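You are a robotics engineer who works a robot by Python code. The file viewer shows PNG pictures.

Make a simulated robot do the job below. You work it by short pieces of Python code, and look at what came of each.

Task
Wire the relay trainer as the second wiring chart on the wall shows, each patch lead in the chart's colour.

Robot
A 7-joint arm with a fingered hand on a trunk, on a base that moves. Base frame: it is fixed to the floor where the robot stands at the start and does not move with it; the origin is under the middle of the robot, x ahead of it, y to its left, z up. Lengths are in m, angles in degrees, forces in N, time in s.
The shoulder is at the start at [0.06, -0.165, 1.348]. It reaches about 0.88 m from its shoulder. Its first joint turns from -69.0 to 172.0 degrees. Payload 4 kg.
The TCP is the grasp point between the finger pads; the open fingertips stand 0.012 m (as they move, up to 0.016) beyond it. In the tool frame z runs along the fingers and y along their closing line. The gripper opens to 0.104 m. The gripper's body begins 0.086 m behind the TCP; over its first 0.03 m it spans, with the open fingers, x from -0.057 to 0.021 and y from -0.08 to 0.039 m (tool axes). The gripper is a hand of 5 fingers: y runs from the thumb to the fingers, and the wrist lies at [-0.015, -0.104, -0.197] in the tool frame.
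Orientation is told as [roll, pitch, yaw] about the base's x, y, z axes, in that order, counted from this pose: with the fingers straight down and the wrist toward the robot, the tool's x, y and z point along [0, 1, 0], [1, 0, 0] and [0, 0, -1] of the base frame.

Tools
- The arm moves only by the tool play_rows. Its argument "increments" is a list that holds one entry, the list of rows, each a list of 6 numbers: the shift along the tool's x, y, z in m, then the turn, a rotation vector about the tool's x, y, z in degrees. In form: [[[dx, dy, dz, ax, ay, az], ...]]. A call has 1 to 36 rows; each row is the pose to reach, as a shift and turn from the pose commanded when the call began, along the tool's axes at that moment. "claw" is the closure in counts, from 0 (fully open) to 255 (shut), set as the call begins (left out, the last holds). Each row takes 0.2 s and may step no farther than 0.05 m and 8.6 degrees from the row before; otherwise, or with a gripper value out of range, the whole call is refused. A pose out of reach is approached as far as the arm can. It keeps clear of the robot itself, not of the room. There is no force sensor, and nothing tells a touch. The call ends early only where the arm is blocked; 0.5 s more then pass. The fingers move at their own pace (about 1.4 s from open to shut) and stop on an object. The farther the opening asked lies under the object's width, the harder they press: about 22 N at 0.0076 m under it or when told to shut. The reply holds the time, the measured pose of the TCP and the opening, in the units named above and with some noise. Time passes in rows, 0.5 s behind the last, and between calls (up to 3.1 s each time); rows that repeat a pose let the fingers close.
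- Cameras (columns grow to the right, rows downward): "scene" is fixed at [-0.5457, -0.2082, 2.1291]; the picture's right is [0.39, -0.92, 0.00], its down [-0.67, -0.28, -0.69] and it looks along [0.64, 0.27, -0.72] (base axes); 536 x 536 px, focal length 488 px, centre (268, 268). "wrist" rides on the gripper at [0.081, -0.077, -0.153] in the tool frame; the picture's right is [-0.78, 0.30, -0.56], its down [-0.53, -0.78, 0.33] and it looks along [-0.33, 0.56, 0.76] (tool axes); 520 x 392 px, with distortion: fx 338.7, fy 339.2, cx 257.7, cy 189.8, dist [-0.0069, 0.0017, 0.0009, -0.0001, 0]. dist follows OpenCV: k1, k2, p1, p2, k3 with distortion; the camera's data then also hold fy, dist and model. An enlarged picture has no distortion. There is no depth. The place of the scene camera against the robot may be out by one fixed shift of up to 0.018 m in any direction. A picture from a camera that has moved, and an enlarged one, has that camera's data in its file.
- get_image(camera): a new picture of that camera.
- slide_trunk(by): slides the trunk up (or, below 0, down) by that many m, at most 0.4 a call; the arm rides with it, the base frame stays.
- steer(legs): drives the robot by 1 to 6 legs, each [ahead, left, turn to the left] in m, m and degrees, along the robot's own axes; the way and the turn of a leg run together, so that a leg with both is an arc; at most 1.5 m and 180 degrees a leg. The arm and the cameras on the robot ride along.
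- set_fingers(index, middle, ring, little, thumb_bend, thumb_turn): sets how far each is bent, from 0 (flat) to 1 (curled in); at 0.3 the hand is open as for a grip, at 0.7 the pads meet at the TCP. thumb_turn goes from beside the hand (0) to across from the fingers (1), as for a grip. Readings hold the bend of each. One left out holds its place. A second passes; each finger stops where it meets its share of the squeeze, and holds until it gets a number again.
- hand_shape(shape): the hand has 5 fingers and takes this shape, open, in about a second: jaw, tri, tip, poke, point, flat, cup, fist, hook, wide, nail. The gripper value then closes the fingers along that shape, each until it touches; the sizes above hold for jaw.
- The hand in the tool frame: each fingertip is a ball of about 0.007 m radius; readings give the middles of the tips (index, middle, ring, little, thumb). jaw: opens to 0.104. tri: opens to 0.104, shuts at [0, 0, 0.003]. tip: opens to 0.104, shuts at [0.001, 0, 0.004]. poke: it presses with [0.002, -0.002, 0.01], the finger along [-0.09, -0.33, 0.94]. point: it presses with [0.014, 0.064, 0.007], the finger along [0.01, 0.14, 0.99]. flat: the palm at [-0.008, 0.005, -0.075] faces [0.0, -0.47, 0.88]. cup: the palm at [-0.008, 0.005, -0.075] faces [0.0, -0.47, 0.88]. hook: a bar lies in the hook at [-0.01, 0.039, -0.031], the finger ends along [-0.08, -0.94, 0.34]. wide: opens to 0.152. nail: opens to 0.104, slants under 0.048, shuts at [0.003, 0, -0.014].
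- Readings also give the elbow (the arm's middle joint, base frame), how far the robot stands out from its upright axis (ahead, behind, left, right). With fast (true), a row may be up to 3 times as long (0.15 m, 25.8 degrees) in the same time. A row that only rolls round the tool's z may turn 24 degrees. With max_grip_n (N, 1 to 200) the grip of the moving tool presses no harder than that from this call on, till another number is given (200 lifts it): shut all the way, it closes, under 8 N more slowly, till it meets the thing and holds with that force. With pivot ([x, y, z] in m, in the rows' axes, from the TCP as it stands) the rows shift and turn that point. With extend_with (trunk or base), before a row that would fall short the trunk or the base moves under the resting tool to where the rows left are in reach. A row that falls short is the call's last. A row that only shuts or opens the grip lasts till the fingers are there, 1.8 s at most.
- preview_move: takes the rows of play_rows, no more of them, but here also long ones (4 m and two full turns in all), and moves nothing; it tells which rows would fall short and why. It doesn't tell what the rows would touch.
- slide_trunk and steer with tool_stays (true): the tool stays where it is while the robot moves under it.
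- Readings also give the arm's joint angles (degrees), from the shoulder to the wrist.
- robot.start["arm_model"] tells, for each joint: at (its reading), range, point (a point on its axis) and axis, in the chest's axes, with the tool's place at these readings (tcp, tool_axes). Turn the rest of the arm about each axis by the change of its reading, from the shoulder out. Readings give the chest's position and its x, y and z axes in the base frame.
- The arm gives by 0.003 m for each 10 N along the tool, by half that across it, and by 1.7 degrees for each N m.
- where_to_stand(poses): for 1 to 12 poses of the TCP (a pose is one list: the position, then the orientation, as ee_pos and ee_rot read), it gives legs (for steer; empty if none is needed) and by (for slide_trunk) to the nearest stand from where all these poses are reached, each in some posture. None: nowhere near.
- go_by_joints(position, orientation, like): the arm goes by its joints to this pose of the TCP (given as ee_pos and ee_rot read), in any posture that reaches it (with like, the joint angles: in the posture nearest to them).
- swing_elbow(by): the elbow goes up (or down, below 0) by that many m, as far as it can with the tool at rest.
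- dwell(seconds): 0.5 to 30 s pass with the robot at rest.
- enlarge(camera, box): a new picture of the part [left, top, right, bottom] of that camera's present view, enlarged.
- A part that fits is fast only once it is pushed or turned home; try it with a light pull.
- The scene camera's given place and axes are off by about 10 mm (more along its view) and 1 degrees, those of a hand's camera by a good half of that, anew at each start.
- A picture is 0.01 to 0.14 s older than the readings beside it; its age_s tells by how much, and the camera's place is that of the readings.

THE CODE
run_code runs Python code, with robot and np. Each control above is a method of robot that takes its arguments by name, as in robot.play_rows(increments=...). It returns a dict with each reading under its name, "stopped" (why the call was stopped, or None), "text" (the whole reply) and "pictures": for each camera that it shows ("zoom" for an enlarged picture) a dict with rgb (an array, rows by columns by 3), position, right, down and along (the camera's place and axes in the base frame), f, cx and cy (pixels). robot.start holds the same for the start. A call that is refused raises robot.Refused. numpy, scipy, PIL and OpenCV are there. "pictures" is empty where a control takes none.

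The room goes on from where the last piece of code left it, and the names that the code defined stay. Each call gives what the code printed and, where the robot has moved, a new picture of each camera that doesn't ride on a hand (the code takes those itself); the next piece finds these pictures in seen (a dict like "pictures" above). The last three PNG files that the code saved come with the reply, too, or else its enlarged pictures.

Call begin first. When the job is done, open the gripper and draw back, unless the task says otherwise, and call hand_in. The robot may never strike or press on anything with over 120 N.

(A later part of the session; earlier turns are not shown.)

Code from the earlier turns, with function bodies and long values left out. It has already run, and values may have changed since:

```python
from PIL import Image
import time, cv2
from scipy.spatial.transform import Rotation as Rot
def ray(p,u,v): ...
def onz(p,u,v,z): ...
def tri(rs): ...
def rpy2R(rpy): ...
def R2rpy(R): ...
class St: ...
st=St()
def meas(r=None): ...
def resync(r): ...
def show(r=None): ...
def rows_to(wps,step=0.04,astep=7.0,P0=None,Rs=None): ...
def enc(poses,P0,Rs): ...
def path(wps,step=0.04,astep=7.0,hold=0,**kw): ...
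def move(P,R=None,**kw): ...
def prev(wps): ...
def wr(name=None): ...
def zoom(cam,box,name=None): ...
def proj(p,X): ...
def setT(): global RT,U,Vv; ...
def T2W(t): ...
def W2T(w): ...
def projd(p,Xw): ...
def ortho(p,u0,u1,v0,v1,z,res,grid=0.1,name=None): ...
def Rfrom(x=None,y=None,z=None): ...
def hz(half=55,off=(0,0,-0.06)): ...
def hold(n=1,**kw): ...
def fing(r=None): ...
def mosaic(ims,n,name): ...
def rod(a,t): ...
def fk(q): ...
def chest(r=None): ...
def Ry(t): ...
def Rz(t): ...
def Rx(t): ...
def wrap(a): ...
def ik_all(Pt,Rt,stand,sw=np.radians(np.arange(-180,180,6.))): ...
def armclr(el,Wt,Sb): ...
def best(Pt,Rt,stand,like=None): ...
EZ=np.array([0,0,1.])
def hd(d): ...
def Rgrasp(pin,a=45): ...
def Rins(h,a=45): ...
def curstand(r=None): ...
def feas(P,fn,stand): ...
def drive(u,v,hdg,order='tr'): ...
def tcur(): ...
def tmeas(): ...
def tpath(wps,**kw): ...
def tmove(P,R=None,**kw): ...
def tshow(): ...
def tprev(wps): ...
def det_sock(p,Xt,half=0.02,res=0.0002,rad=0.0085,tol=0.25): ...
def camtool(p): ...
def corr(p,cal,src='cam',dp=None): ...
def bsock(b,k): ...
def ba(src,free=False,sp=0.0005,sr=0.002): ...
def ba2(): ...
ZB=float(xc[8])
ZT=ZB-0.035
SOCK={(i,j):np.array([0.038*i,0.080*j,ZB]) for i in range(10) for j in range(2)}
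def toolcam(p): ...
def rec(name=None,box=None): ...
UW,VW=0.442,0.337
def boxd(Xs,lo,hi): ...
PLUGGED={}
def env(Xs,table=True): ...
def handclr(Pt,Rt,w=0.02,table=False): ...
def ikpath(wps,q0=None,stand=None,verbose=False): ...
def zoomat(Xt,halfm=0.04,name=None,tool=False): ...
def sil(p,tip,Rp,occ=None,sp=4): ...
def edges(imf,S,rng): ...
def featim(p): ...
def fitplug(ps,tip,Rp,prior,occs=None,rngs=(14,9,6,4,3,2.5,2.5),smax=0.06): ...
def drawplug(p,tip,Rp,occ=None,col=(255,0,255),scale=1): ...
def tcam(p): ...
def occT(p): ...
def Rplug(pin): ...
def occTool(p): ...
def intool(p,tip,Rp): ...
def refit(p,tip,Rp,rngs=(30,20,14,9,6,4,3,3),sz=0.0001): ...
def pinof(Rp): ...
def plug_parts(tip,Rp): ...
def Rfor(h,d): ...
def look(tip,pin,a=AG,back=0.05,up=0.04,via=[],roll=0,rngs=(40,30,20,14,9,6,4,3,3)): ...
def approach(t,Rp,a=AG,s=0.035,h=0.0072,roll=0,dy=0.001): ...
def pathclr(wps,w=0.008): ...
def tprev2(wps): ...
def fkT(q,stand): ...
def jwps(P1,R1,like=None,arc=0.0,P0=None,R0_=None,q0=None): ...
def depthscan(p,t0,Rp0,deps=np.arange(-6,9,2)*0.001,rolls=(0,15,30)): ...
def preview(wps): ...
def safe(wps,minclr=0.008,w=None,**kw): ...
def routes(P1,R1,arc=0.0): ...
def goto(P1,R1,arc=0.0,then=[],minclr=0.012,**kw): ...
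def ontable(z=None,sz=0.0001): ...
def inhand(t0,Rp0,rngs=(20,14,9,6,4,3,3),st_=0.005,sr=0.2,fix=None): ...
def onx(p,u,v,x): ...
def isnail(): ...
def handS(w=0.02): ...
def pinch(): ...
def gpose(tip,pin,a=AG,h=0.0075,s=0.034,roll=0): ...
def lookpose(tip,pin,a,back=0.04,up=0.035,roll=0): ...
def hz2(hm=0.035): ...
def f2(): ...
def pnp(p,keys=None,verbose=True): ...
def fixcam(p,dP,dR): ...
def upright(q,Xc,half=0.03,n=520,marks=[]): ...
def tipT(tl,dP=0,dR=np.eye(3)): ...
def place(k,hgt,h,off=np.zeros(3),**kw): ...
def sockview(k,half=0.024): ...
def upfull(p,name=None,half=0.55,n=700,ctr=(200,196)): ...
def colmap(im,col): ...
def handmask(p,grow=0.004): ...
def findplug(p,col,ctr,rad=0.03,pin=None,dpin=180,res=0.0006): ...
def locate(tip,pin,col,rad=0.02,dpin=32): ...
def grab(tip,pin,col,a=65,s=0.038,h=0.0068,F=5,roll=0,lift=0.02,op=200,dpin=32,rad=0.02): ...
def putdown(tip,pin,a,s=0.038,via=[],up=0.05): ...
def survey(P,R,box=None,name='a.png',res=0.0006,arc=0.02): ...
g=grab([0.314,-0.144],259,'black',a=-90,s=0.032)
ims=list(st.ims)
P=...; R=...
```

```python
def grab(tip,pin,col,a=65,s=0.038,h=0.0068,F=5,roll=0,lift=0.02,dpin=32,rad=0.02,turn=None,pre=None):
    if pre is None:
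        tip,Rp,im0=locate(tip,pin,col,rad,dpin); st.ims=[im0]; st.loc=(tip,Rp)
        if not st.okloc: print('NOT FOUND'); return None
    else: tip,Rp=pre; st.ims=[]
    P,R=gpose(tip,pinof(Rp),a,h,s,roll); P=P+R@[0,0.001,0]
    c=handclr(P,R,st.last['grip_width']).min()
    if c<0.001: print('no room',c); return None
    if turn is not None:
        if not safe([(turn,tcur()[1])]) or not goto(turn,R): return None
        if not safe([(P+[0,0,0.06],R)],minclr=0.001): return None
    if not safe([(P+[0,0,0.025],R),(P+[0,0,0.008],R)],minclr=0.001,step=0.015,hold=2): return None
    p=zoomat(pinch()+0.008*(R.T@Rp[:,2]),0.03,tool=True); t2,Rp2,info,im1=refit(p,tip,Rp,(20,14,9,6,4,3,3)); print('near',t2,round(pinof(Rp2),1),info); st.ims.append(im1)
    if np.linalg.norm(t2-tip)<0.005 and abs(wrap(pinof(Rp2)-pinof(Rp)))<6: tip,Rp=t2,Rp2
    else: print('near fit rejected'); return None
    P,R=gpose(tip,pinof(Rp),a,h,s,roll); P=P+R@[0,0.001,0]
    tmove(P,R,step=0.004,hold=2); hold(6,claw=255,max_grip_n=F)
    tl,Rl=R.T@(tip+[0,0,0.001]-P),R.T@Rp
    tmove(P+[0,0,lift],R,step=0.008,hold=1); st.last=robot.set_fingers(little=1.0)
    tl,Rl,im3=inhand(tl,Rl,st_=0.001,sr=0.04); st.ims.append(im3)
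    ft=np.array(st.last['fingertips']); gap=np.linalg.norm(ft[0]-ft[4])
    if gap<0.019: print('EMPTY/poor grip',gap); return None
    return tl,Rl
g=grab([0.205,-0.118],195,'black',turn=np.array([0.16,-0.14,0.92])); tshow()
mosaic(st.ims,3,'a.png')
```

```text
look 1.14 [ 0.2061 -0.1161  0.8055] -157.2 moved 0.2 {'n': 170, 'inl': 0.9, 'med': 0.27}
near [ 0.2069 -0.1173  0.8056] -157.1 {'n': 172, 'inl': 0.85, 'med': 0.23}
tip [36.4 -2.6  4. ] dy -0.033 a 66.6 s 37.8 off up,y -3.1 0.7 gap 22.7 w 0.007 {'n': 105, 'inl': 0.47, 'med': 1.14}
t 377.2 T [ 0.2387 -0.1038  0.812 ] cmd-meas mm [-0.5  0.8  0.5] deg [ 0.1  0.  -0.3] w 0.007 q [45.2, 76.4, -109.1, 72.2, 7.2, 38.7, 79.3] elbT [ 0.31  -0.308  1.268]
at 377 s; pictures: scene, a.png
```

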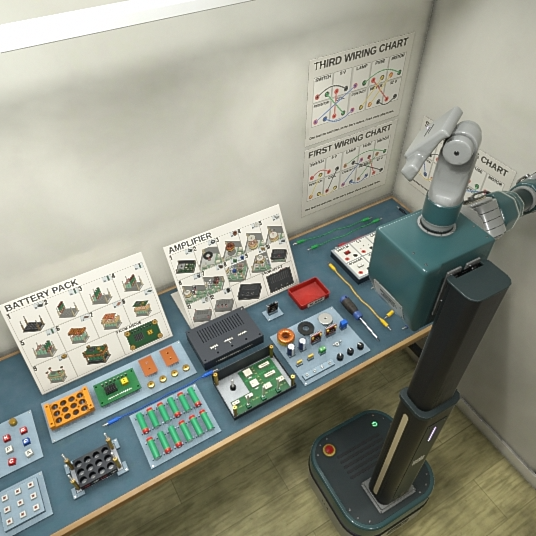

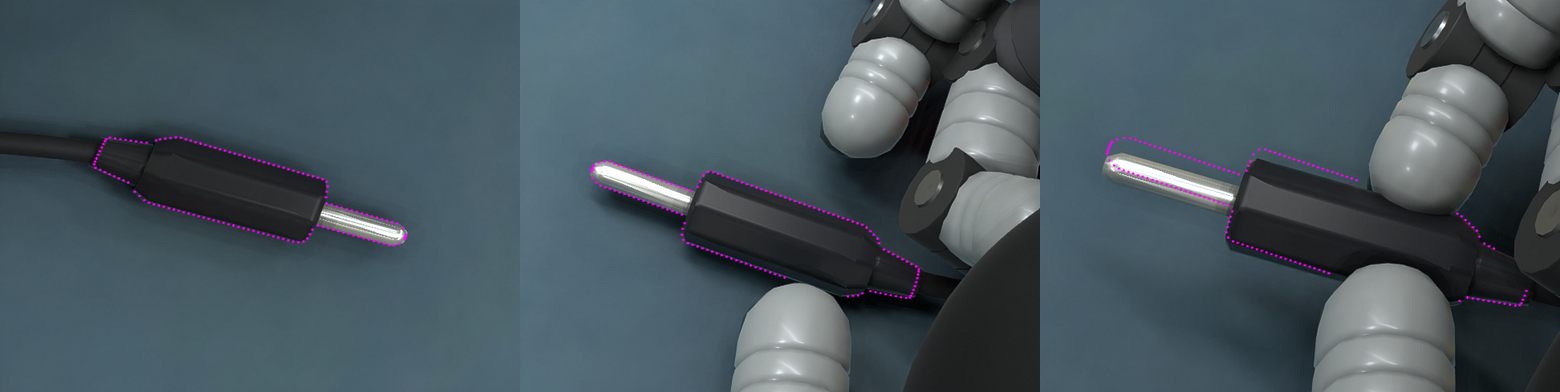

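```python
PM=np.array([0.0034,0,-0.0138])
def plugpose(a,s,off,y,dy,roll=0):
    a=np.radians(a); d=np.array([np.sin(a),dy,np.cos(a)]); d/=np.linalg.norm(d); up=np.cross([0,1,0],d); up/=np.linalg.norm(up)
    return PM+s*d+off*up+[0,y,0],np.array([up,np.cross(d,up),d]).T@Rz(np.radians(roll))
def plugpar(t,R):
    d=R[:,2]; up=np.cross([0,1,0],d); up/=np.linalg.norm(up); s=(t-PM)@d; o=t-s*d-PM
    return np.degrees(np.arctan2(d[0],d[2])),s,o@up,o[1],d[1]
def inhand(t0,Rp0,a0=None,off0=None,sa=1.2,so=0.0005,**kw):
    a_,s_,o_,y_,dy_=plugpar(t0,Rp0); a0=st.a0 if a0 is None else a0; off0=-0.0023*np.sign(a0) if off0 is None else off0
    d=zoomat(t0-0.024*Rp0[:,2],0.024,tool=True); st.ih=d; q=toolcam(d); oc=occTool(d); fi=featim(q)
    def prior(t,R):
        a,s,o,y,dy=plugpar(t,R); return np.r_[(a-a0)/sa,(o-off0)/so,(s-s_)/0.004,(y+0.002)/0.003,dy/0.15]*3
    def score(t,R):
        S=sil(q,t,R,oc,sp=5)
        if len(S)<30: return 0
        off,g=edges(fi,S,2); return np.mean(np.minimum(g,25)/25*np.exp(-(off/1.5)**2))
    c=[(score(*plugpose(a0,s_+ds,off0,y,dy,12)),s_+ds,y,dy) for ds in (0,) for y in np.arange(-0.004,0.0006,0.0006) for dy in np.arange(-0.15,0.151,0.02)]
    c.sort(reverse=True); res=[]
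    for _,s,y,dy in c[:4]:
        for ro in (0,22):
            t,R,info=fitplug([q],*plugpose(a0,s,off0,y,dy,ro),prior,[oc],rngs=(14,7,4,3)); res.append((score(t,R),t,R,info))
    sc,t2,Rp2,info=max(res,key=lambda x:x[0]); a,s,o,y,dy=plugpar(t2,Rp2); ti,tt=d['tips'][0],d['tips'][4]
    print('inhand a',round(a,1),'s,off,y',np.round(np.array([s,o,y])*1000,1),'dy',round(dy,3),'gap',round(np.linalg.norm(ti-tt)*1000,1),'sc',round(float(sc),2),info); st.ihsc=sc
    return t2,Rp2,drawplug(q,t2,Rp2,oc)
st.a0=65; t0=time.time()
tl,Rl,im0=inhand(*g); print(time.time()-t0)
K=(9,0); H=40
Ri=Rfor(H,Rl[:,2]); Pi=SOCK[K]+[0,0,0.04]-Ri@tl
P0,R0c=tcur(); tmove(P0+[-0.02,-0.01,0.08],R0c,step=0.03)
ok=goto([0.25,-0.10,0.925],Ri,step=0.025,astep=6) and safe([(Pi,Ri)],step=0.025,hold=2); tshow()
tl,Rl,im1=inhand(tl,Rl)
p=rec(); st.dP,st.dR=pnp(p); upfull(p,'a.png'); mosaic([im0,im1],2,'b.png')
```

```text
inhand a 64.4 s,off,y [37.5 -2.4 -2.2] dy -0.063 gap 22.7 sc 0.76 {'n': 170, 'inl': 0.74, 'med': 0.16}
4.665358304977417
t 384.5 T [0.3492 0.009  0.9105] cmd-meas mm [ 0.   0.2 -0.8] deg [ 0.2 -0.3 -0.3] w 0.0066 q [62.8, 82.4, -127.3, 94.5, -66.9, -49.9, 91.3] elbT [ 0.32  -0.322  1.292] 
inhand a 64.9 s,off,y [37.5 -2.5 -2.2] dy -0.074 gap 22.7 sc 0.88 {'n': 173, 'inl': 0.91, 'med': 0.25}
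pnp [(7, 0), (7, 1), (8, 0), (8, 1), (9, 0)] d mm [ 1.2  2.5 -0.6] deg [-0.2   0.27  0.39] res 0.09
at 385 s; pictures: scene, a.png, b.png
```

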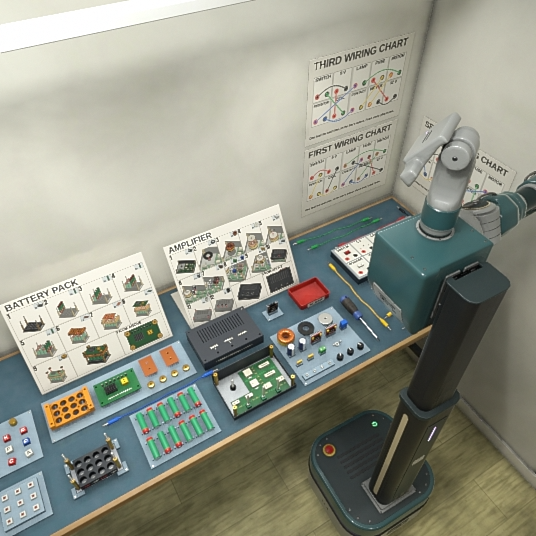

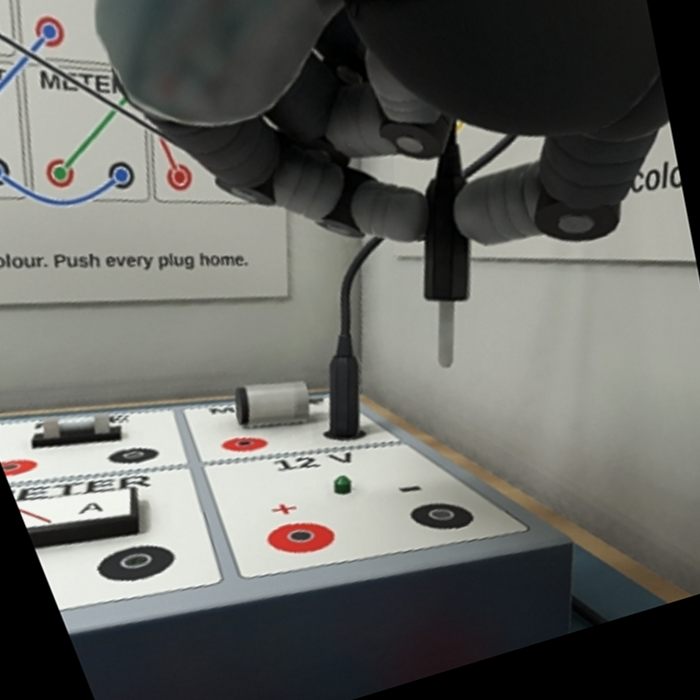

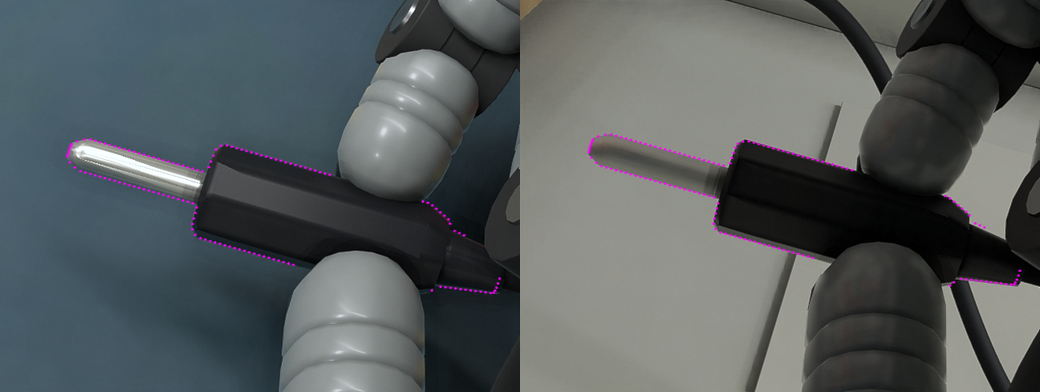

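```python
COMP=[([0.008,0.104,ZB],[0.030,0.120,ZB+0.011]),([0.163,0.104,ZB],[0.179,0.120,ZB+0.017]),([0.231,0.106,ZB],[0.263,0.118,ZB+0.010]),([0.308,0.105,ZB],[0.338,0.119,ZB+0.017]),([0.006,0.027,ZB],[0.032,0.037,ZB+0.009]),([0.12,0.023,ZB],[0.146,0.041,ZB+0.015]),([0.226,0.02,ZB],[0.268,0.044,ZB+0.007])]
def env(Xs,table=True):
    Xs=np.asarray(Xs); u,v,z=Xs[...,0],Xs[...,1],Xs[...,2]
    L=[UW-u,VW-v,boxd(Xs,[-0.03,-0.026,0.7],[0.372,0.148,ZB]),boxd(Xs,[-3,0.13,0.7],[-0.16,0.35,1.08]),boxd(Xs,[-3,-0.28,0.7],[-0.10,0.2,ZT+0.035])]
    L+=[boxd(Xs,lo,hi) for lo,hi in COMP]
    for k in PLUGGED:
        c=SOCK[k]; r=np.hypot(u-c[0],v-c[1])
        L.append(np.hypot(np.maximum(r-0.0058,0),np.maximum(z-ZB-0.029,0))); L.append(np.hypot(np.maximum(r-0.003,0),np.maximum(z-ZB-0.0375,0)))
    if table: L.append(boxd(Xs,[-3,-0.305,0.7],[0.45,0.35,ZT]))
    return np.minimum.reduce(L)
def latfix(k,hgt):
    """zoomed look at the target socket; shift my pose estimate across the line of sight so that it agrees"""
    p=zoomat(SOCK[k]+[0,0,0.008],0.02); q=fixcam(p,st.dP,st.dR)
    w=dict(q); w['position']=T2W(q['position'])
    for kk in('right','down','along'): w[kk]=RT@q[kk]
    d=det_sock(w,SOCK[k],half=0.017,rad=0.0083,tol=0.25)
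    if d is None: print('latfix: not seen'); return
    o,r=ray(q,*d[0]); e=SOCK[k]-o; e=e-r*(e@r); print('latfix mm',np.round(e*1000,2))
    if np.linalg.norm(e)<0.003: st.dP=st.dP+e
def enter(k,h,deep=-0.0065):
    global tl,Rl
    place(k,0.016,h,step=0.01,hold=2); st.dP,st.dR=pnp(rec())
    tl,Rl,im=inhand(tl,Rl)
    place(k,0.007,h,step=0.005,hold=2); latfix(k,0.007)
    place(k,0.002,h,step=0.003,hold=2); ims=[sockview(k)[0]['rgb']]
    place(k,-0.002,h,step=0.002,hold=2); ims.append(sockview(k)[0]['rgb'])
    place(k,deep,h,step=0.002,hold=2); ims.append(sockview(k)[0]['rgb']); tshow()
    return [i[40:470,80:440] for i in ims]
ims=enter(K,H); mosaic(ims,3,'a.png')
```

```text
pnp [(7, 0), (7, 1), (8, 0), (8, 1), (9, 0)] d mm [ 0.4  3.2 -0.2] deg [0.07 0.03 0.41] res 0.05
inhand a 64.5 s,off,y [37.5 -2.4 -2.3] dy -0.073 gap 22.7 sc 0.84 {'n': 171, 'inl': 0.91, 'med': 0.15}
latfix mm [ 0.18 -0.3  -0.87]
t 389.4 T [0.3466 0.0062 0.8647] cmd-meas mm [ 2.1  0.2 -0.4] deg [ 0.1 -0.1 -0.5] w 0.0067 q [51.0, 75.0, -121.7, 86.3, -66.8, -55.7, 95.3] elbT [ 0.312 -0.296  1.258]
at 389 s; pictures: scene, a.png
```

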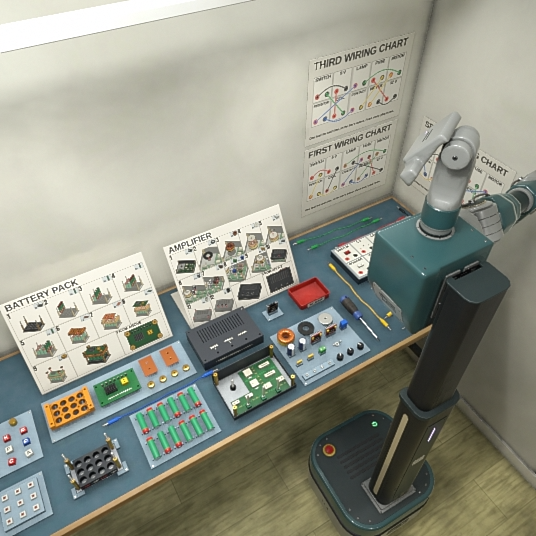

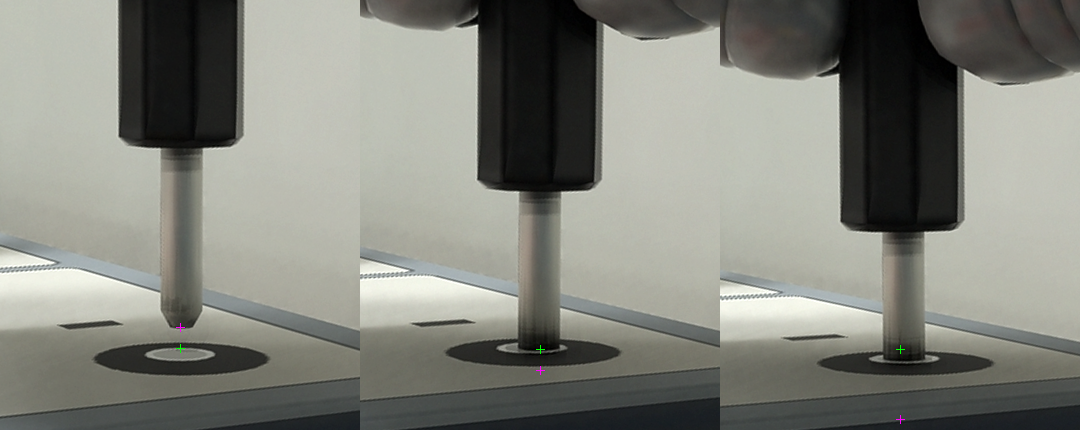

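```python
def pinchat(k,hgt,off=-0.0015,y=-0.0015,R=None,**kw):
    """put the pinch point hgt above the panel, on the socket's axis"""
    R=tcur()[1] if R is None else R; Ra=st.dR@R; d=Ra.T@(-EZ); up=np.cross([0,1,0],d); up/=np.linalg.norm(up)
    return tmove(SOCK[k]+[0,0,hgt]-st.dP-Ra@(PM+off*up+[0,y,0]),R,**kw)
def seat(k,col,first=-0.008,low=0.021):
    if first is not None: place(k,first,None,hold=1)
    hold(3,claw=218,max_grip_n=12); pinchat(k,0.0425,step=0.004,hold=1)
    hold(4,claw=255,max_grip_n=22); ims=[sockview(k,0.034)[0]['rgb']]; f2()
    pinchat(k,0.028,step=0.003,hold=1); ims.append(sockview(k,0.034)[0]['rgb'])
    pinchat(k,low,step=0.003,hold=2); tshow(); ims.append(sockview(k,0.034)[0]['rgb'])
    pinchat(k,0.029,step=0.004); hold(3,claw=212,max_grip_n=12); pinchat(k,0.033,hold=1); ims.append(sockview(k,0.034)[0]['rgb'])
    PLUGGED[k]=col
    return [i[0:470,100:420] for i in ims]
ims=seat(K,'black'); mosaic(ims,4,'a.png')
```

```text
0.0 [0.77, 1.0, 1.0, 1.0, 1.0, 1.0] [[4.5, 2.8, -14.0], [-9.0, -3.6, -57.6], [-24.9, -5.6, -63.9], [2.0, -5.6, -16.7]]
!! stopped/short None 0.013124082956713017 1.002050565149347
t: 397.5
ee_pos: [0.9782, -0.22, 0.8668]
ee_rot: [-65.0, -5.0, 93.7]
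grip_width: 0.0
shape: nail
bend: [0.77, 1.0, 1.0, 1.0, 0.99, 1.0]
fingertips: [[0.0041, 0.0026, -0.0139], [-0.0089, -0.0017, -0.0594], [-0.0246, -0.0051, -0.0653], [-0.0377, -0.005, -0.0708], [0.0016, -0.0054, -0.016]]
joint angles: [50.1, 74.4, -120.7, 84.5, -67.5, -56.0, 97.0]
elbow: [0.7703, -0.4453, 1.2566]
joints allow a turn about the tool's z of: [360.0, -40.0]
trunk travel left (down, up): [-0.826, 0.084]
robot x, y, heading: [0.2988, -0.2564, 52.7]
stands out: [0.458, 0.24, 0.24, 0.552]
chest position: [0.2963, -0.2577, 1.3338]
chest axes: [[0.6091, 0.7931, 0.0013], [-0.7931, 0.6091, 0.001], [0.0, -0.0016, 1.0]]
t 397.5 T [0.3499 0.0106 0.8668] cmd-meas mm [0. 0. 0.] deg [0. 0. 0.] w 0.0 q [50.1, 74.4, -120.7, 84.5, -67.5, -56.0, 97.0] elbT [ 0.314 -0.294  1.257] 
!! stopped/short None 0.013644868933720232 1.2158262179849568
t: 400.2
ee_pos: [0.9719, -0.2265, 0.8538]
ee_rot: [-64.4, -4.0, 94.0]
grip_width: 0.0181
shape: nail
bend: [0.72, 0.93, 0.95, 0.96, 0.5, 1.0]
fingertips: [[0.0028, 0.017, -0.0127], [-0.0083, -0.0042, -0.0475], [-0.0248, -0.0074, -0.0553], [-0.0356, -0.0084, -0.0626], [0.0029, -0.0165, -0.0153]]
joint angles: [48.7, 73.7, -121.0, 84.4, -67.1, -56.9, 96.4]
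elbow: [0.7665, -0.4424, 1.2528]
joints allow a turn about the tool's z of: [360.0, -40.0]
trunk travel left (down, up): [-0.826, 0.084]
robot x, y, heading: [0.2989, -0.2563, 52.7]
stands out: [0.458, 0.24, 0.24, 0.555]
chest position: [0.3025, -0.2575, 1.3332]
chest axes: [[0.6091, 0.7931, -0.0011], [-0.7931, 0.6091, 0.0041], [0.0039, -0.0016, 1.0]]
at 400 s; pictures: scene, a.png
```

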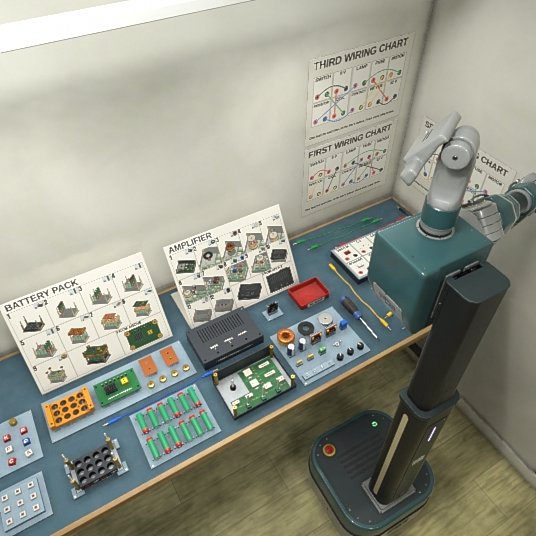

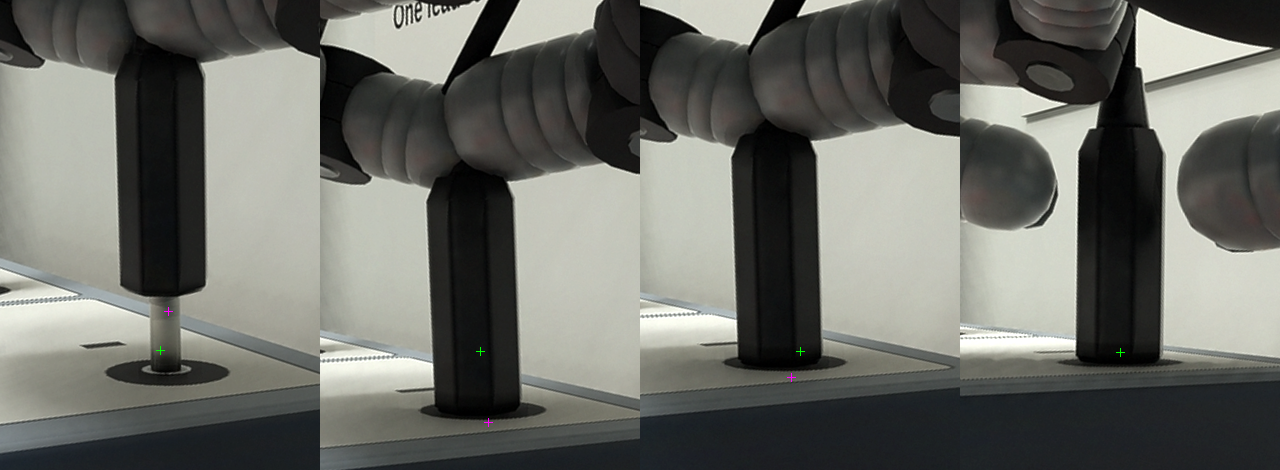

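```python
def path(wps,step=0.04,astep=7.0,hold=0,**kw):
    poses=rows_to(wps,step,astep); poses+= [poses[-1]]*hold
    while poses:
        k=36
        for j,(P,R) in enumerate(poses[:36]):
            if np.degrees(Rot.from_matrix(st.R.T@R).magnitude())>150: k=j;break
        ch,poses=poses[:k],poses[k:]
        r=robot.play_rows(increments=[enc(ch,st.P,st.R)],**kw); st.last=r
        Pm,Rm=meas(r); e=np.linalg.norm(Pm-ch[-1][0]); ea=np.degrees(Rot.from_matrix(Rm.T@ch[-1][1]).magnitude())
        if r['stopped'] or 'out of reach' in r['text']:
            print(r['text']); resync(r); raise RuntimeError('move stopped or short')
        st.P,st.R=ch[-1]
        if e>0.016 or ea>4: raise RuntimeError(f'large lag {e:.4f} {ea:.1f}')
    return True
def seat(k,col,first=-0.008,low=0.0265):
    if first is not None: place(k,first,None,hold=1)
    hold(3,claw=218,max_grip_n=12); pinchat(k,0.044,step=0.004,hold=1)
    hold(4,claw=255,max_grip_n=15); ims=[sockview(k,0.034)[0]['rgb']]; f2()
    pinchat(k,low,step=0.003,hold=2); tshow(); ims.append(sockview(k,0.034)[0]['rgb'])
    pinchat(k,0.037,step=0.004); hold(3,claw=208,max_grip_n=12); pinchat(k,0.04,hold=1); ims.append(sockview(k,0.034)[0]['rgb'])
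    PLUGGED[k]=col
    return [i[0:470,100:420] for i in ims]
def retreat(h,back=0.08,up=0.05):
    P0,R0c=tcur(); tpath([(P0-0.025*hd(h)+[0,0,0.006],R0c),(P0-back*hd(h)+[0,0,up],R0c)],step=0.015,hold=1)
P0,R0c=tcur(); tmove(P0+[0,0,0.018],R0c,step=0.006); retreat(H)
p=rec(); upfull(p,'a.png')
```

```text
at 403 s; pictures: scene, a.png
```

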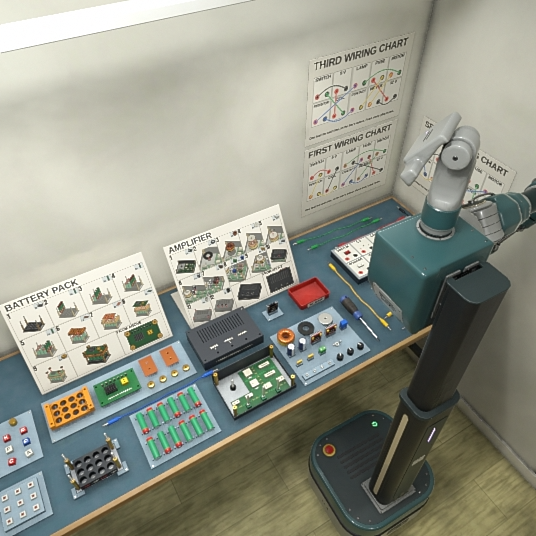

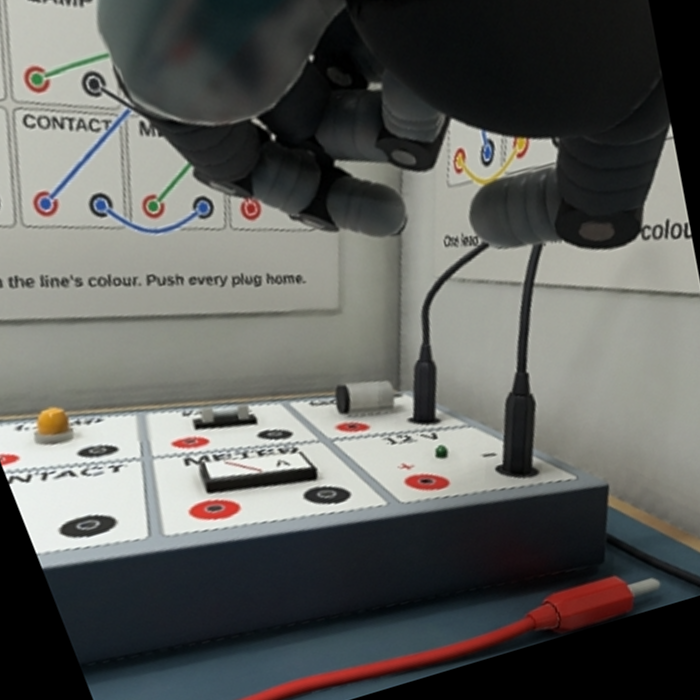

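```python
hold(3,claw=200)
P,R=lookpose([0.346,-0.25],0,65,up=0.05)
print(goto([0.2,-0.18,0.93],R,arc=0.02,then=[(P,R)],hold=2)); tshow()
p=rec('b.png')
g=grab([0.346,-0.25],0,'blue'); tshow()
mosaic(st.ims,3,'a.png')
```

```text
route [  78.4491   69.5443 -121.8218  115.7226  -98.8067   95.1647   58.1602] would fall short: row 6, 7, 8, 9 (row 6: joint 2, 5 at its end (1 is at the shoulder); short by 0.008 m and 9.
True
t 412.8 T [ 0.2746 -0.2501  0.8429] cmd-meas mm [1.  0.1 0.3] deg [ 0.1  0.  -0. ] w 0.0218 q [62.7, 74.8, -122.3, 107.0, 69.2, -81.2, -128.9] elbT [ 0.311 -0.284  1.276] 
look 0.99 [ 0.3439 -0.252   0.8055] 0.6 moved 0.7 {'n': 164, 'inl': 0.96, 'med': 0.05}
near [ 0.344  -0.2531  0.8057] 0.5 {'n': 171, 'inl': 0.96, 'med': 0.22}
inhand a 64.9 s,off,y [37.2 -2.1 -1.8] dy -0.038 gap 22.0 sc 0.95 {'n': 164, 'inl': 0.98, 'med': 0.1}
t 419.5 T [ 0.3088 -0.2529  0.8123] cmd-meas mm [ 0.8 -1.5  0.2] deg [ 0.2 -0.1  0.2] w 0.0069 q [58.5, 73.2, -122.1, 98.5, 69.0, -75.5, -134.1] elbT [ 0.309 -0.276  1.26 ]
at 420 s; pictures: scene, b.png, a.png
```

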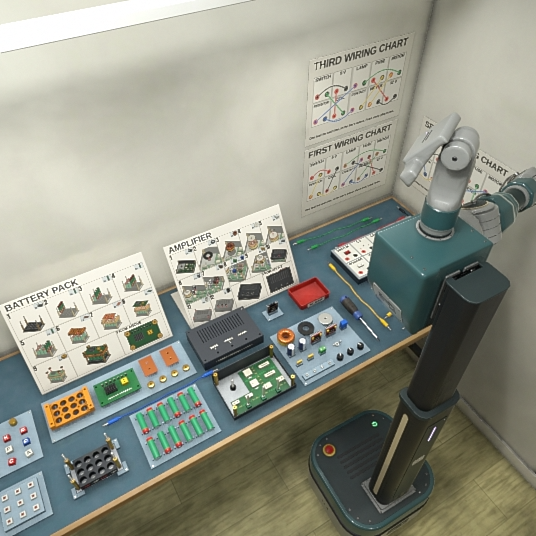

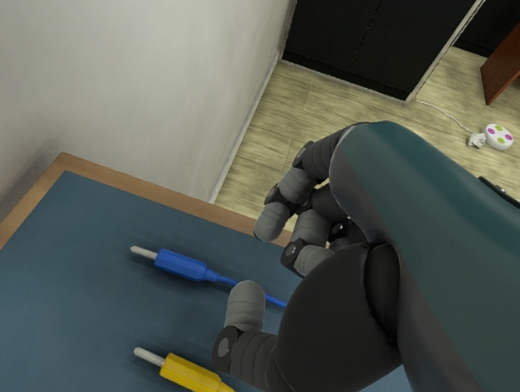

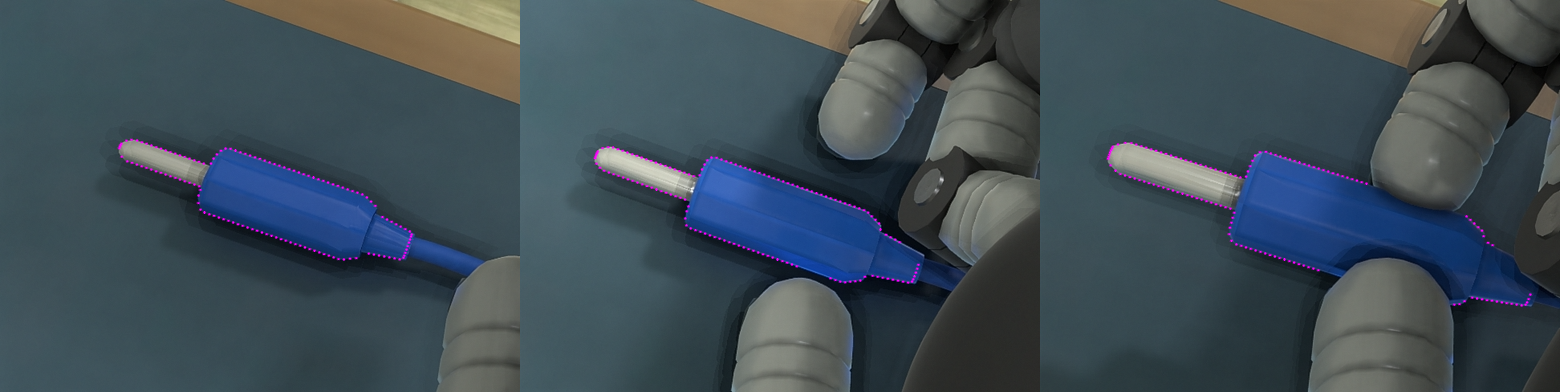

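```python
tl,Rl=g; K=(8,1); H=40
Ri=Rfor(H,Rl[:,2])
P0,R0c=tcur(); tmove([0.27,-0.2,0.92],R0c,step=0.03)
ok=goto([0.24,-0.14,0.96],Ri,step=0.025,astep=6); tshow(); f2()
a1=upfull(rec())['rgb']
ok=ok and safe([(np.array([0.36,-0.06,0.99]),Ri)],step=0.02,hold=2); tshow()
a2=upfull(rec())['rgb']
tl,Rl,im1=inhand(tl,Rl); Image.fromarray(im1).save('b.png')
mosaic([a1,a2],2,'a.png')
```

```text
t: 427.3
ee_pos: [0.8004, -0.2848, 0.9596]
ee_rot: [-59.0, 1.7, 106.2]
grip_width: 0.0069
shape: fingers
bend: [0.75, 0.97, 0.99, 1.0, 0.5, 1.0]
fingertips: [[0.0032, 0.009, -0.0141], [-0.0082, -0.0046, -0.0544], [-0.025, -0.0058, -0.0615], [-0.0352, -0.0086, -0.0668], [0.0032, -0.0127, -0.0158]]
joint angles: [111.1, 146.5, -147.0, 123.6, 121.0, -8.4, -149.2]
elbow: [0.4655, -0.6254, 1.216]
out of reach, approached as far as the arm can: row 28 (row 28: joint 2, 3 at its end (1 is at the shoulder); short by 0.002 m and 3.0 degrees)
joints allow a turn about the tool's z of: [0.0, -40.0]
trunk travel left (down, up): [-0.826, 0.084]
robot x, y, heading: [0.2989, -0.2563, 52.7]
stands out: [0.298, 0.266, 0.24, 0.451]
chest position: [0.3002, -0.2592, 1.3324]
chest axes: [[0.6091, 0.7931, 0.0007], [-0.7931, 0.6091, 0.0034], [0.0023, -0.0027, 1.0]]
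Traceback (most recent call last):
  File "code77", line 4, in <module>
    ok=goto([0.24,-0.14,0.96],Ri,step=0.025,astep=6); tshow(); f2()
  File "code43", line 36, in goto
    if 'every row' in txt: return tpath(wps,**kw)
                                  ~~~~~^^^^^^^^^^
  File "code16", line 4, in tpath
    def tpath(wps,**kw): return path([(T2W(P),None if R is None else RT@R) for P,R in wps],**kw)
                                ~~~~^^^^^^^^^^^^^^^^^^^^^^^^^^^^^^^^^^^^^^^^^^^^^^^^^^^^^^^^^^^^
  File "code75", line 11, in path
    print(r['text']); resync(r); raise RuntimeError('move stopped or short')
                                 ^^^^^^^^^^^^^^^^^^^^^^^^^^^^^^^^^^^^^^^^^^^
RuntimeError: move stopped or short
at 427 s; pictures: scene
```

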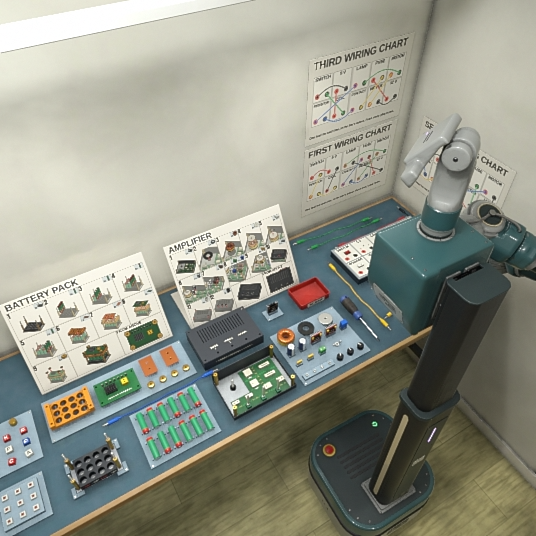

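```python
tshow(); Pm,Rm=tmeas()
qs,el,Wt,Sb=ik_all(Pm,Rm,curstand(),np.radians(np.arange(-180,180,10.)))
for q_,e_ in zip(qs,el): print(np.round(q_),np.round(e_,2))
upfull(rec(),'a.png');
```

```text
t 427.3 T [ 0.2442 -0.1463  0.9596] cmd-meas mm [0. 0. 0.] deg [0. 0. 0.] w 0.0069 q [111.1, 146.5, -147.0, 123.6, 121.0, -8.4, -149.2] elbT [ 0.174 -0.619  1.216] 
[146.  76. 124. 123. -77. -68.  86.] [ 0.32 -0.32  1.38]
[ -64.   28.   35.  123.  106.  -15. -137.] [ 0.15 -0.63  1.19]
[ -59.   21.   38.  123.   97.  -24. -131.] [ 0.12 -0.63  1.16]
[ -53.   15.   41.  123.   91.  -33. -130.] [ 0.08 -0.62  1.13]
[ -47.    9.   45.  123.   87.  -42. -130.] [ 0.05 -0.6   1.09]
[ -41.    3.   50.  123.   83.  -51. -131.] [ 0.01 -0.58  1.07]
[ -34.   -2.   55.  123.   80.  -60. -133.] [-0.02 -0.55  1.04]
[ -27.   -7.   61.  123.   76.  -69. -135.] [-0.04 -0.51  1.02]
[ -19.  -11.   67.  123.   73.  -77. -137.] [-0.06 -0.47  1.01]
[ -11.  -13.   74.  123.   69.  -86. -140.] [-0.08 -0.42  1.  ]
[  -2.  -15.   82.  123.   65.  -94. -144.] [-0.08 -0.37  1.  ]
[   7.  -16.   89.  123.   60. -102. -148.] [-0.09 -0.32  1.  ]
[  15.  -15.   97.  123.   54. -110. -153.] [-0.08 -0.28  1.01]
[112.  63. 146. 123. -69. -85.  91.] [ 0.3  -0.23  1.37]
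[125.  70. 140. 123. -73. -76.  88.] [ 0.31 -0.28  1.38]
[146.  76. 124. 123. 103.  68. -94.] [ 0.32 -0.32  1.38]
[-64.  28.  35. 123. -74.  15.  43.] [ 0.15 -0.63  1.19]
[-59.  21.  38. 123. -83.  24.  49.] [ 0.12 -0.63  1.16]
[-53.  15.  41. 123. -89.  33.  50.] [ 0.08 -0.62  1.13]
[-47.   9.  45. 123. -93.  42.  50.] [ 0.05 -0.6   1.09]
[-41.   3.  50. 123. -97.  51.  49.] [ 0.01 -0.58  1.07]
[ -34.   -2.   55.  123. -100.   60.   47.] [-0.02 -0.55  1.04]
[ -27.   -7.   61.  123. -104.   69.   45.] [-0.04 -0.51  1.02]
[ -19.  -11.   67.  123. -107.   77.   43.] [-0.06 -0.47  1.01]
[ -11.  -13.   74.  123. -111.   86.   40.] [-0.08 -0.42  1.  ]
[  -2.  -15.   82.  123. -115.   94.   36.] [-0.08 -0.37  1.  ]
[   7.  -16.   89.  123. -120.  102.   32.] [-0.09 -0.32  1.  ]
[  15.  -15.   97.  123. -126.  110.   27.] [-0.08 -0.28  1.01]
[112.  63. 146. 123. 111.  85. -89.] [ 0.3  -0.23  1.37]
[125.  70. 140. 123. 107.  76. -92.] [ 0.31 -0.28  1.38]
[-34. 104. -56. 123. -77. -68.  86.] [ 0.32 -0.32  1.38]
[  3. 101. -86. 123. -80. -59.  84.] [ 0.32 -0.37  1.38]
[  43.  103. -120.  123.  -84.  -50.   82.] [ 0.32 -0.42  1.37]
[  67.  109. -138.  123.  -87.  -41.   81.] [ 0.31 -0.47  1.36]
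[  81.  116. -145.  123.  -92.  -32.   81.] [ 0.29 -0.51  1.34]
[-55. 110. -40. 123. -73. -76.  88.] [ 0.31 -0.28  1.38]
[-34. 104. -56. 123. 103.  68. -94.] [ 0.32 -0.32  1.38]
[  3. 101. -86. 123. 100.  59. -96.] [ 0.32 -0.37  1.38]
[  43.  103. -120.  123.   96.   50.  -98.] [ 0.32 -0.42  1.37]
[  67.  109. -138.  123.   93.   41.  -99.] [ 0.31 -0.47  1.36]
[  81.  116. -145.  123.   88.   32.  -99.] [ 0.29 -0.51  1.34]
[-55. 110. -40. 123. 107.  76. -92.] [ 0.31 -0.28  1.38]
at 427 s; pictures: a.png
```

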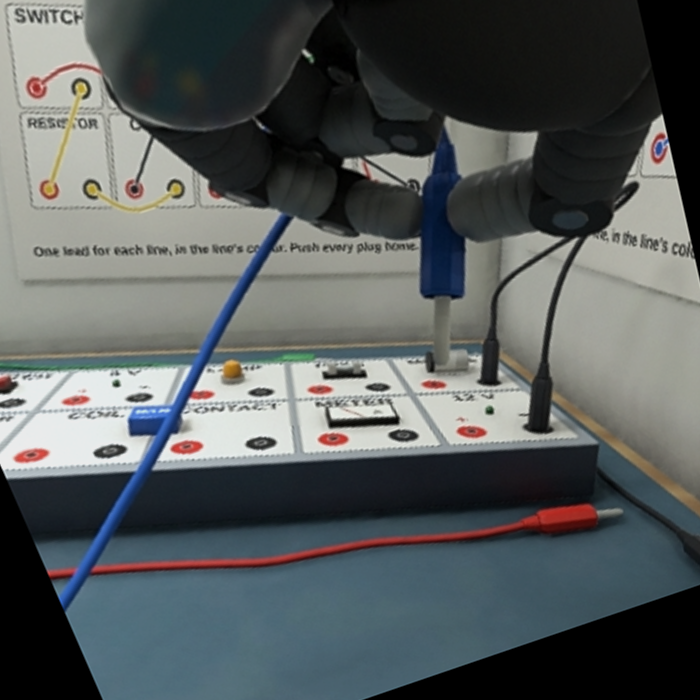

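```python
def jcheck(q1):
    q0=np.array(st.last['joint angles']); stand=curstand(); out=[]
    for s in np.linspace(0,1,21):
        P,R=fkT(q0+(q1-q0)*s,stand); out.append((P,handclr(P,R).min(),R))
    return np.array([o[0] for o in out]),min(o[1] for o in out)
def byjoints(P,R,like,minclr=0.04,maxdev=0.12):
    qs,el,_,_=ik_all(np.array(P),R,curstand(),np.radians(np.arange(-180,180,3.))); q1=qs[np.argmin(np.abs(qs-like).sum(1))]
    Ps,c=jcheck(q1); dev=np.linalg.norm(Ps-np.linspace(Ps[0],Ps[-1],len(Ps)),axis=1).max(); print('q1',np.round(q1),'clr',round(c,3),'dev',round(dev,3),'minz',Ps[:,2].min().round(3))
    if c<minclr or dev>maxdev: return False
    r=robot.go_by_joints(position=T2W(P).tolist(),orientation=R2rpy(RT@R).tolist(),like=q1.tolist()); st.last=r
    if r['stopped']: resync(r); raise RuntimeError(r['stopped'])
    st.P,st.R=T2W(P),RT@R; return True
print(byjoints([0.29,-0.10,0.975],Ri,np.array([60,100,-125,112,96,42,-98.]))); tshow()
```

```text
q1 [  61.  101. -129.  120.  110.   54. -103.] clr 0.09 dev 0.073 minz 0.962
Traceback (most recent call last):
  File "code79", line 13, in <module>
    print(byjoints([0.29,-0.10,0.975],Ri,np.array([60,100,-125,112,96,42,-98.]))); tshow()
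          ~~~~~~~~^^^^^^^^^^^^^^^^^^^^^^^^^^^^^^^^^^^^^^^^^^^^^^^^^^^^^^^^^^^^^^
  File "code79", line 10, in byjoints
    r=robot.go_by_joints(position=T2W(P).tolist(),orientation=R2rpy(RT@R).tolist(),like=q1.tolist()); st.last=r
Refused: it found no way there; nothing moved
at 427 s; pictures: scene
```

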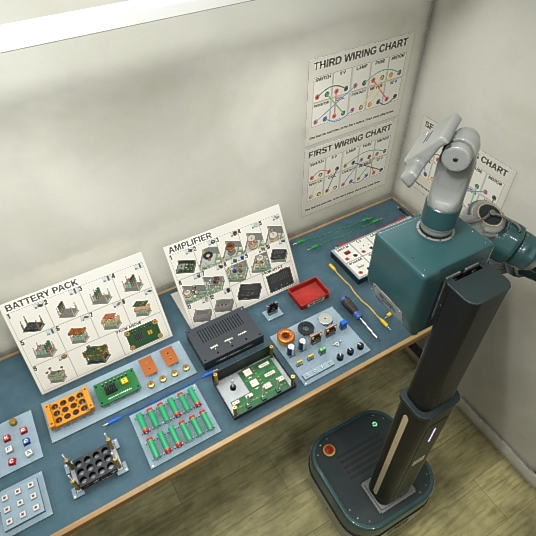

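```python
q0=np.array(st.last['joint angles']); stand=curstand(); P0,R0c=tcur(); d0=P0-fkT(q0,stand)[0]
q1=np.array([61,101,-129,120,110,54,-103.])
wj=[(fkT(q0+(q1-q0)*s,stand)[0]+d0,fkT(q0+(q1-q0)*s,stand)[1]) for s in np.linspace(0,1,9)[1:]]
print([np.round(w[0],2) for w in wj]); print('joint line',preview(wj))
print('straight',preview([(np.array([0.36,-0.06,0.99]),Ri)]))
print('fwd',preview([(np.array([0.26,-0.03,0.97]),R0c),(np.array([0.3,0.06,0.95]),Ri)]))
for a_ in (45,55):
  for h_ in (30,55,70): print(a_,h_,preview([(np.array([0.26,-0.06,0.97]),Rins(h_,a_)),(np.array([0.3,0.06,0.95]),Ri)])[:120])
```

```text
[array([ 0.28, -0.16,  0.96]), array([ 0.31, -0.16,  0.97]), array([ 0.32, -0.16,  0.97]), array([ 0.33, -0.15,  0.98]), array([ 0.34, -0.14,  0.99]), array([ 0.33, -0.12,  0.99]), array([ 0.31, -0.11,  0.98]), array([ 0.29, -0.1 ,  0.97])]
joint line every row is in reach
straight every row is in reach
fwd would fall short: row 1, 2 (row 1: joint 2, 3 at its end (1 is at the shoulder); short by 0.059 m and 0.0 degrees; another posture of the arm reaches the last pose; with extend_with the robot looks for a place from which the rows are in reach)
45 30 would fall short: row 1, 2, 3 (row 1: joint 2, 3 at its end (1 is at the shoulder); short by 0.04 m and 12.0 degrees; an
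45 55 every row is in reach
45 70 would fall short: row 2, 3 (row 2: joint 3 at its end (1 is at the shoulder); short by 0.029 m and 8.0 degrees; another 
55 30 would fall short: row 1, 2 (row 1: joint 2, 3 at its end (1 is at the shoulder); short by 0.078 m and 20.0 degrees; anot
55 55 would fall short: row 2 (row 2: joint 2, 3 at its end (1 is at the shoulder); short by 0.112 m and 16.0 degrees; another
55 70 would fall short: row 2, 3 (row 2: joint 2, 3 at its end (1 is at the shoulder); short by 0.022 m and 5.0 degrees; anoth
at 427 s; pictures: scene
```

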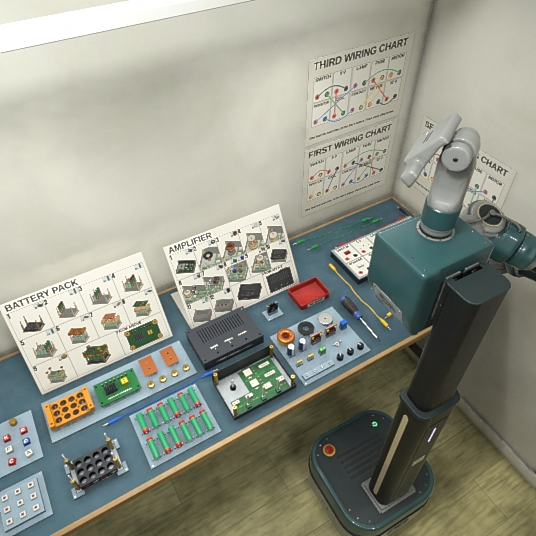

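```python
print(safe(wj,step=0.015,astep=4)); tshow()
print(safe([(np.array([0.36,-0.06,0.99]),Ri)],step=0.02,hold=2)); tshow()
upfull(rec(),'a.png')
tl,Rl,im1=inhand(tl,Rl); Image.fromarray(im1).save('b.png')
```

```text
True
t 431.7 T [ 0.2914 -0.097   0.9732] cmd-meas mm [ 1.5 -0.2  1.6] deg [ 0.5 -0.1  0.4] w 0.0068 q [86.7, 108.2, -147.6, 120.5, 109.0, 44.3, -109.2] elbT [ 0.309 -0.465  1.319] 
True
t 433.1 T [ 0.3589 -0.0586  0.9869] cmd-meas mm [ 1.1 -1.4  3.1] deg [ 0.2 -0.1  0.3] w 0.0067 q [81.1, 103.9, -136.7, 108.6, 104.8, 38.2, -95.4] elbT [ 0.317 -0.444  1.343] 
inhand a 65.9 s,off,y [37.8 -2.3 -2.5] dy -0.046 gap 21.8 sc 0.84 {'n': 176, 'inl': 0.85, 'med': 0.3}
at 433 s; pictures: scene, a.png, b.png
```

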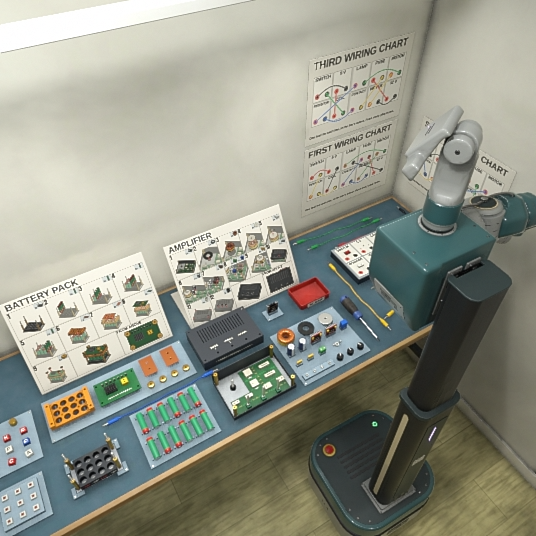

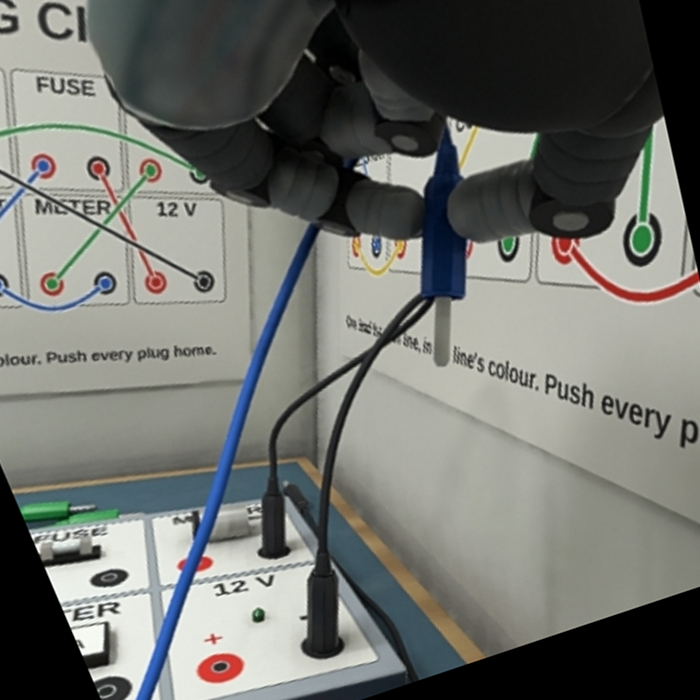

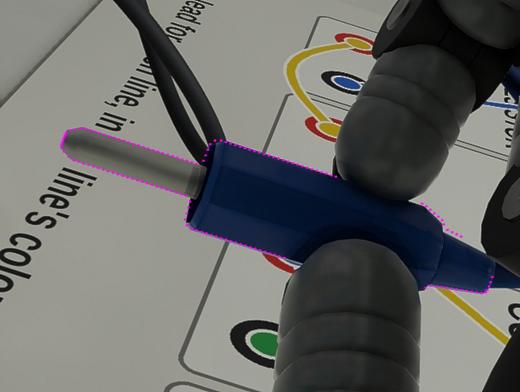

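```python
def hclr(k,h,hs=(0.031,0.026)):
    R=Rfor(h,Rl[:,2]); out=[]
    for hg,w in ((0.029,0.008),(0.044,0.016),(0.036,0.0)):
        out.append(handclr(SOCK[k]+[0,0,hg]-R@PM,R,w).min())
    return np.round(np.array(out)*1000,1)
for h_ in (30,40,50,60,70): print(h_,hclr(K,h_))
H=55; Ri=Rfor(H,Rl[:,2]); Pi=SOCK[K]+[0,0,0.035]-Ri@tl
print(safe([(np.array([0.30,-0.01,0.96]),Ri),(Pi+[0,0,0.02],Ri),(Pi,Ri)],step=0.015,hold=2)); tshow()
tl,Rl,im1=inhand(tl,Rl); Image.fromarray(im1).save('b.png')
p=rec(); st.dP,st.dR=pnp(p); upfull(p,'a.png');
```

```text
30 [14.6 23.3 19.8]
40 [16.7 20.7 20. ]
50 [14.1 17.2 16.5]
60 [ 9.6 13.1 12.4]
70 [4.2 8.4 7.9]
True
t 437.5 T [0.3087 0.0904 0.9027] cmd-meas mm [-0.1  0.7  2.6] deg [ 0.6 -0.   0.2] w 0.0067 q [61.9, 72.4, -123.1, 82.0, 97.7, 42.9, -78.2] elbT [ 0.308 -0.271  1.276] 
inhand a 65.7 s,off,y [37.7 -2.4 -2.5] dy -0.027 gap 21.8 sc 0.59 {'n': 167, 'inl': 0.7, 'med': 0.45}
pnp [(7, 1), (8, 1)] d mm [ 1.5  2.3 -3.1] deg [ 0.14  0.06 -0.06] res 0.06
at 438 s; pictures: scene, b.png, a.png
```

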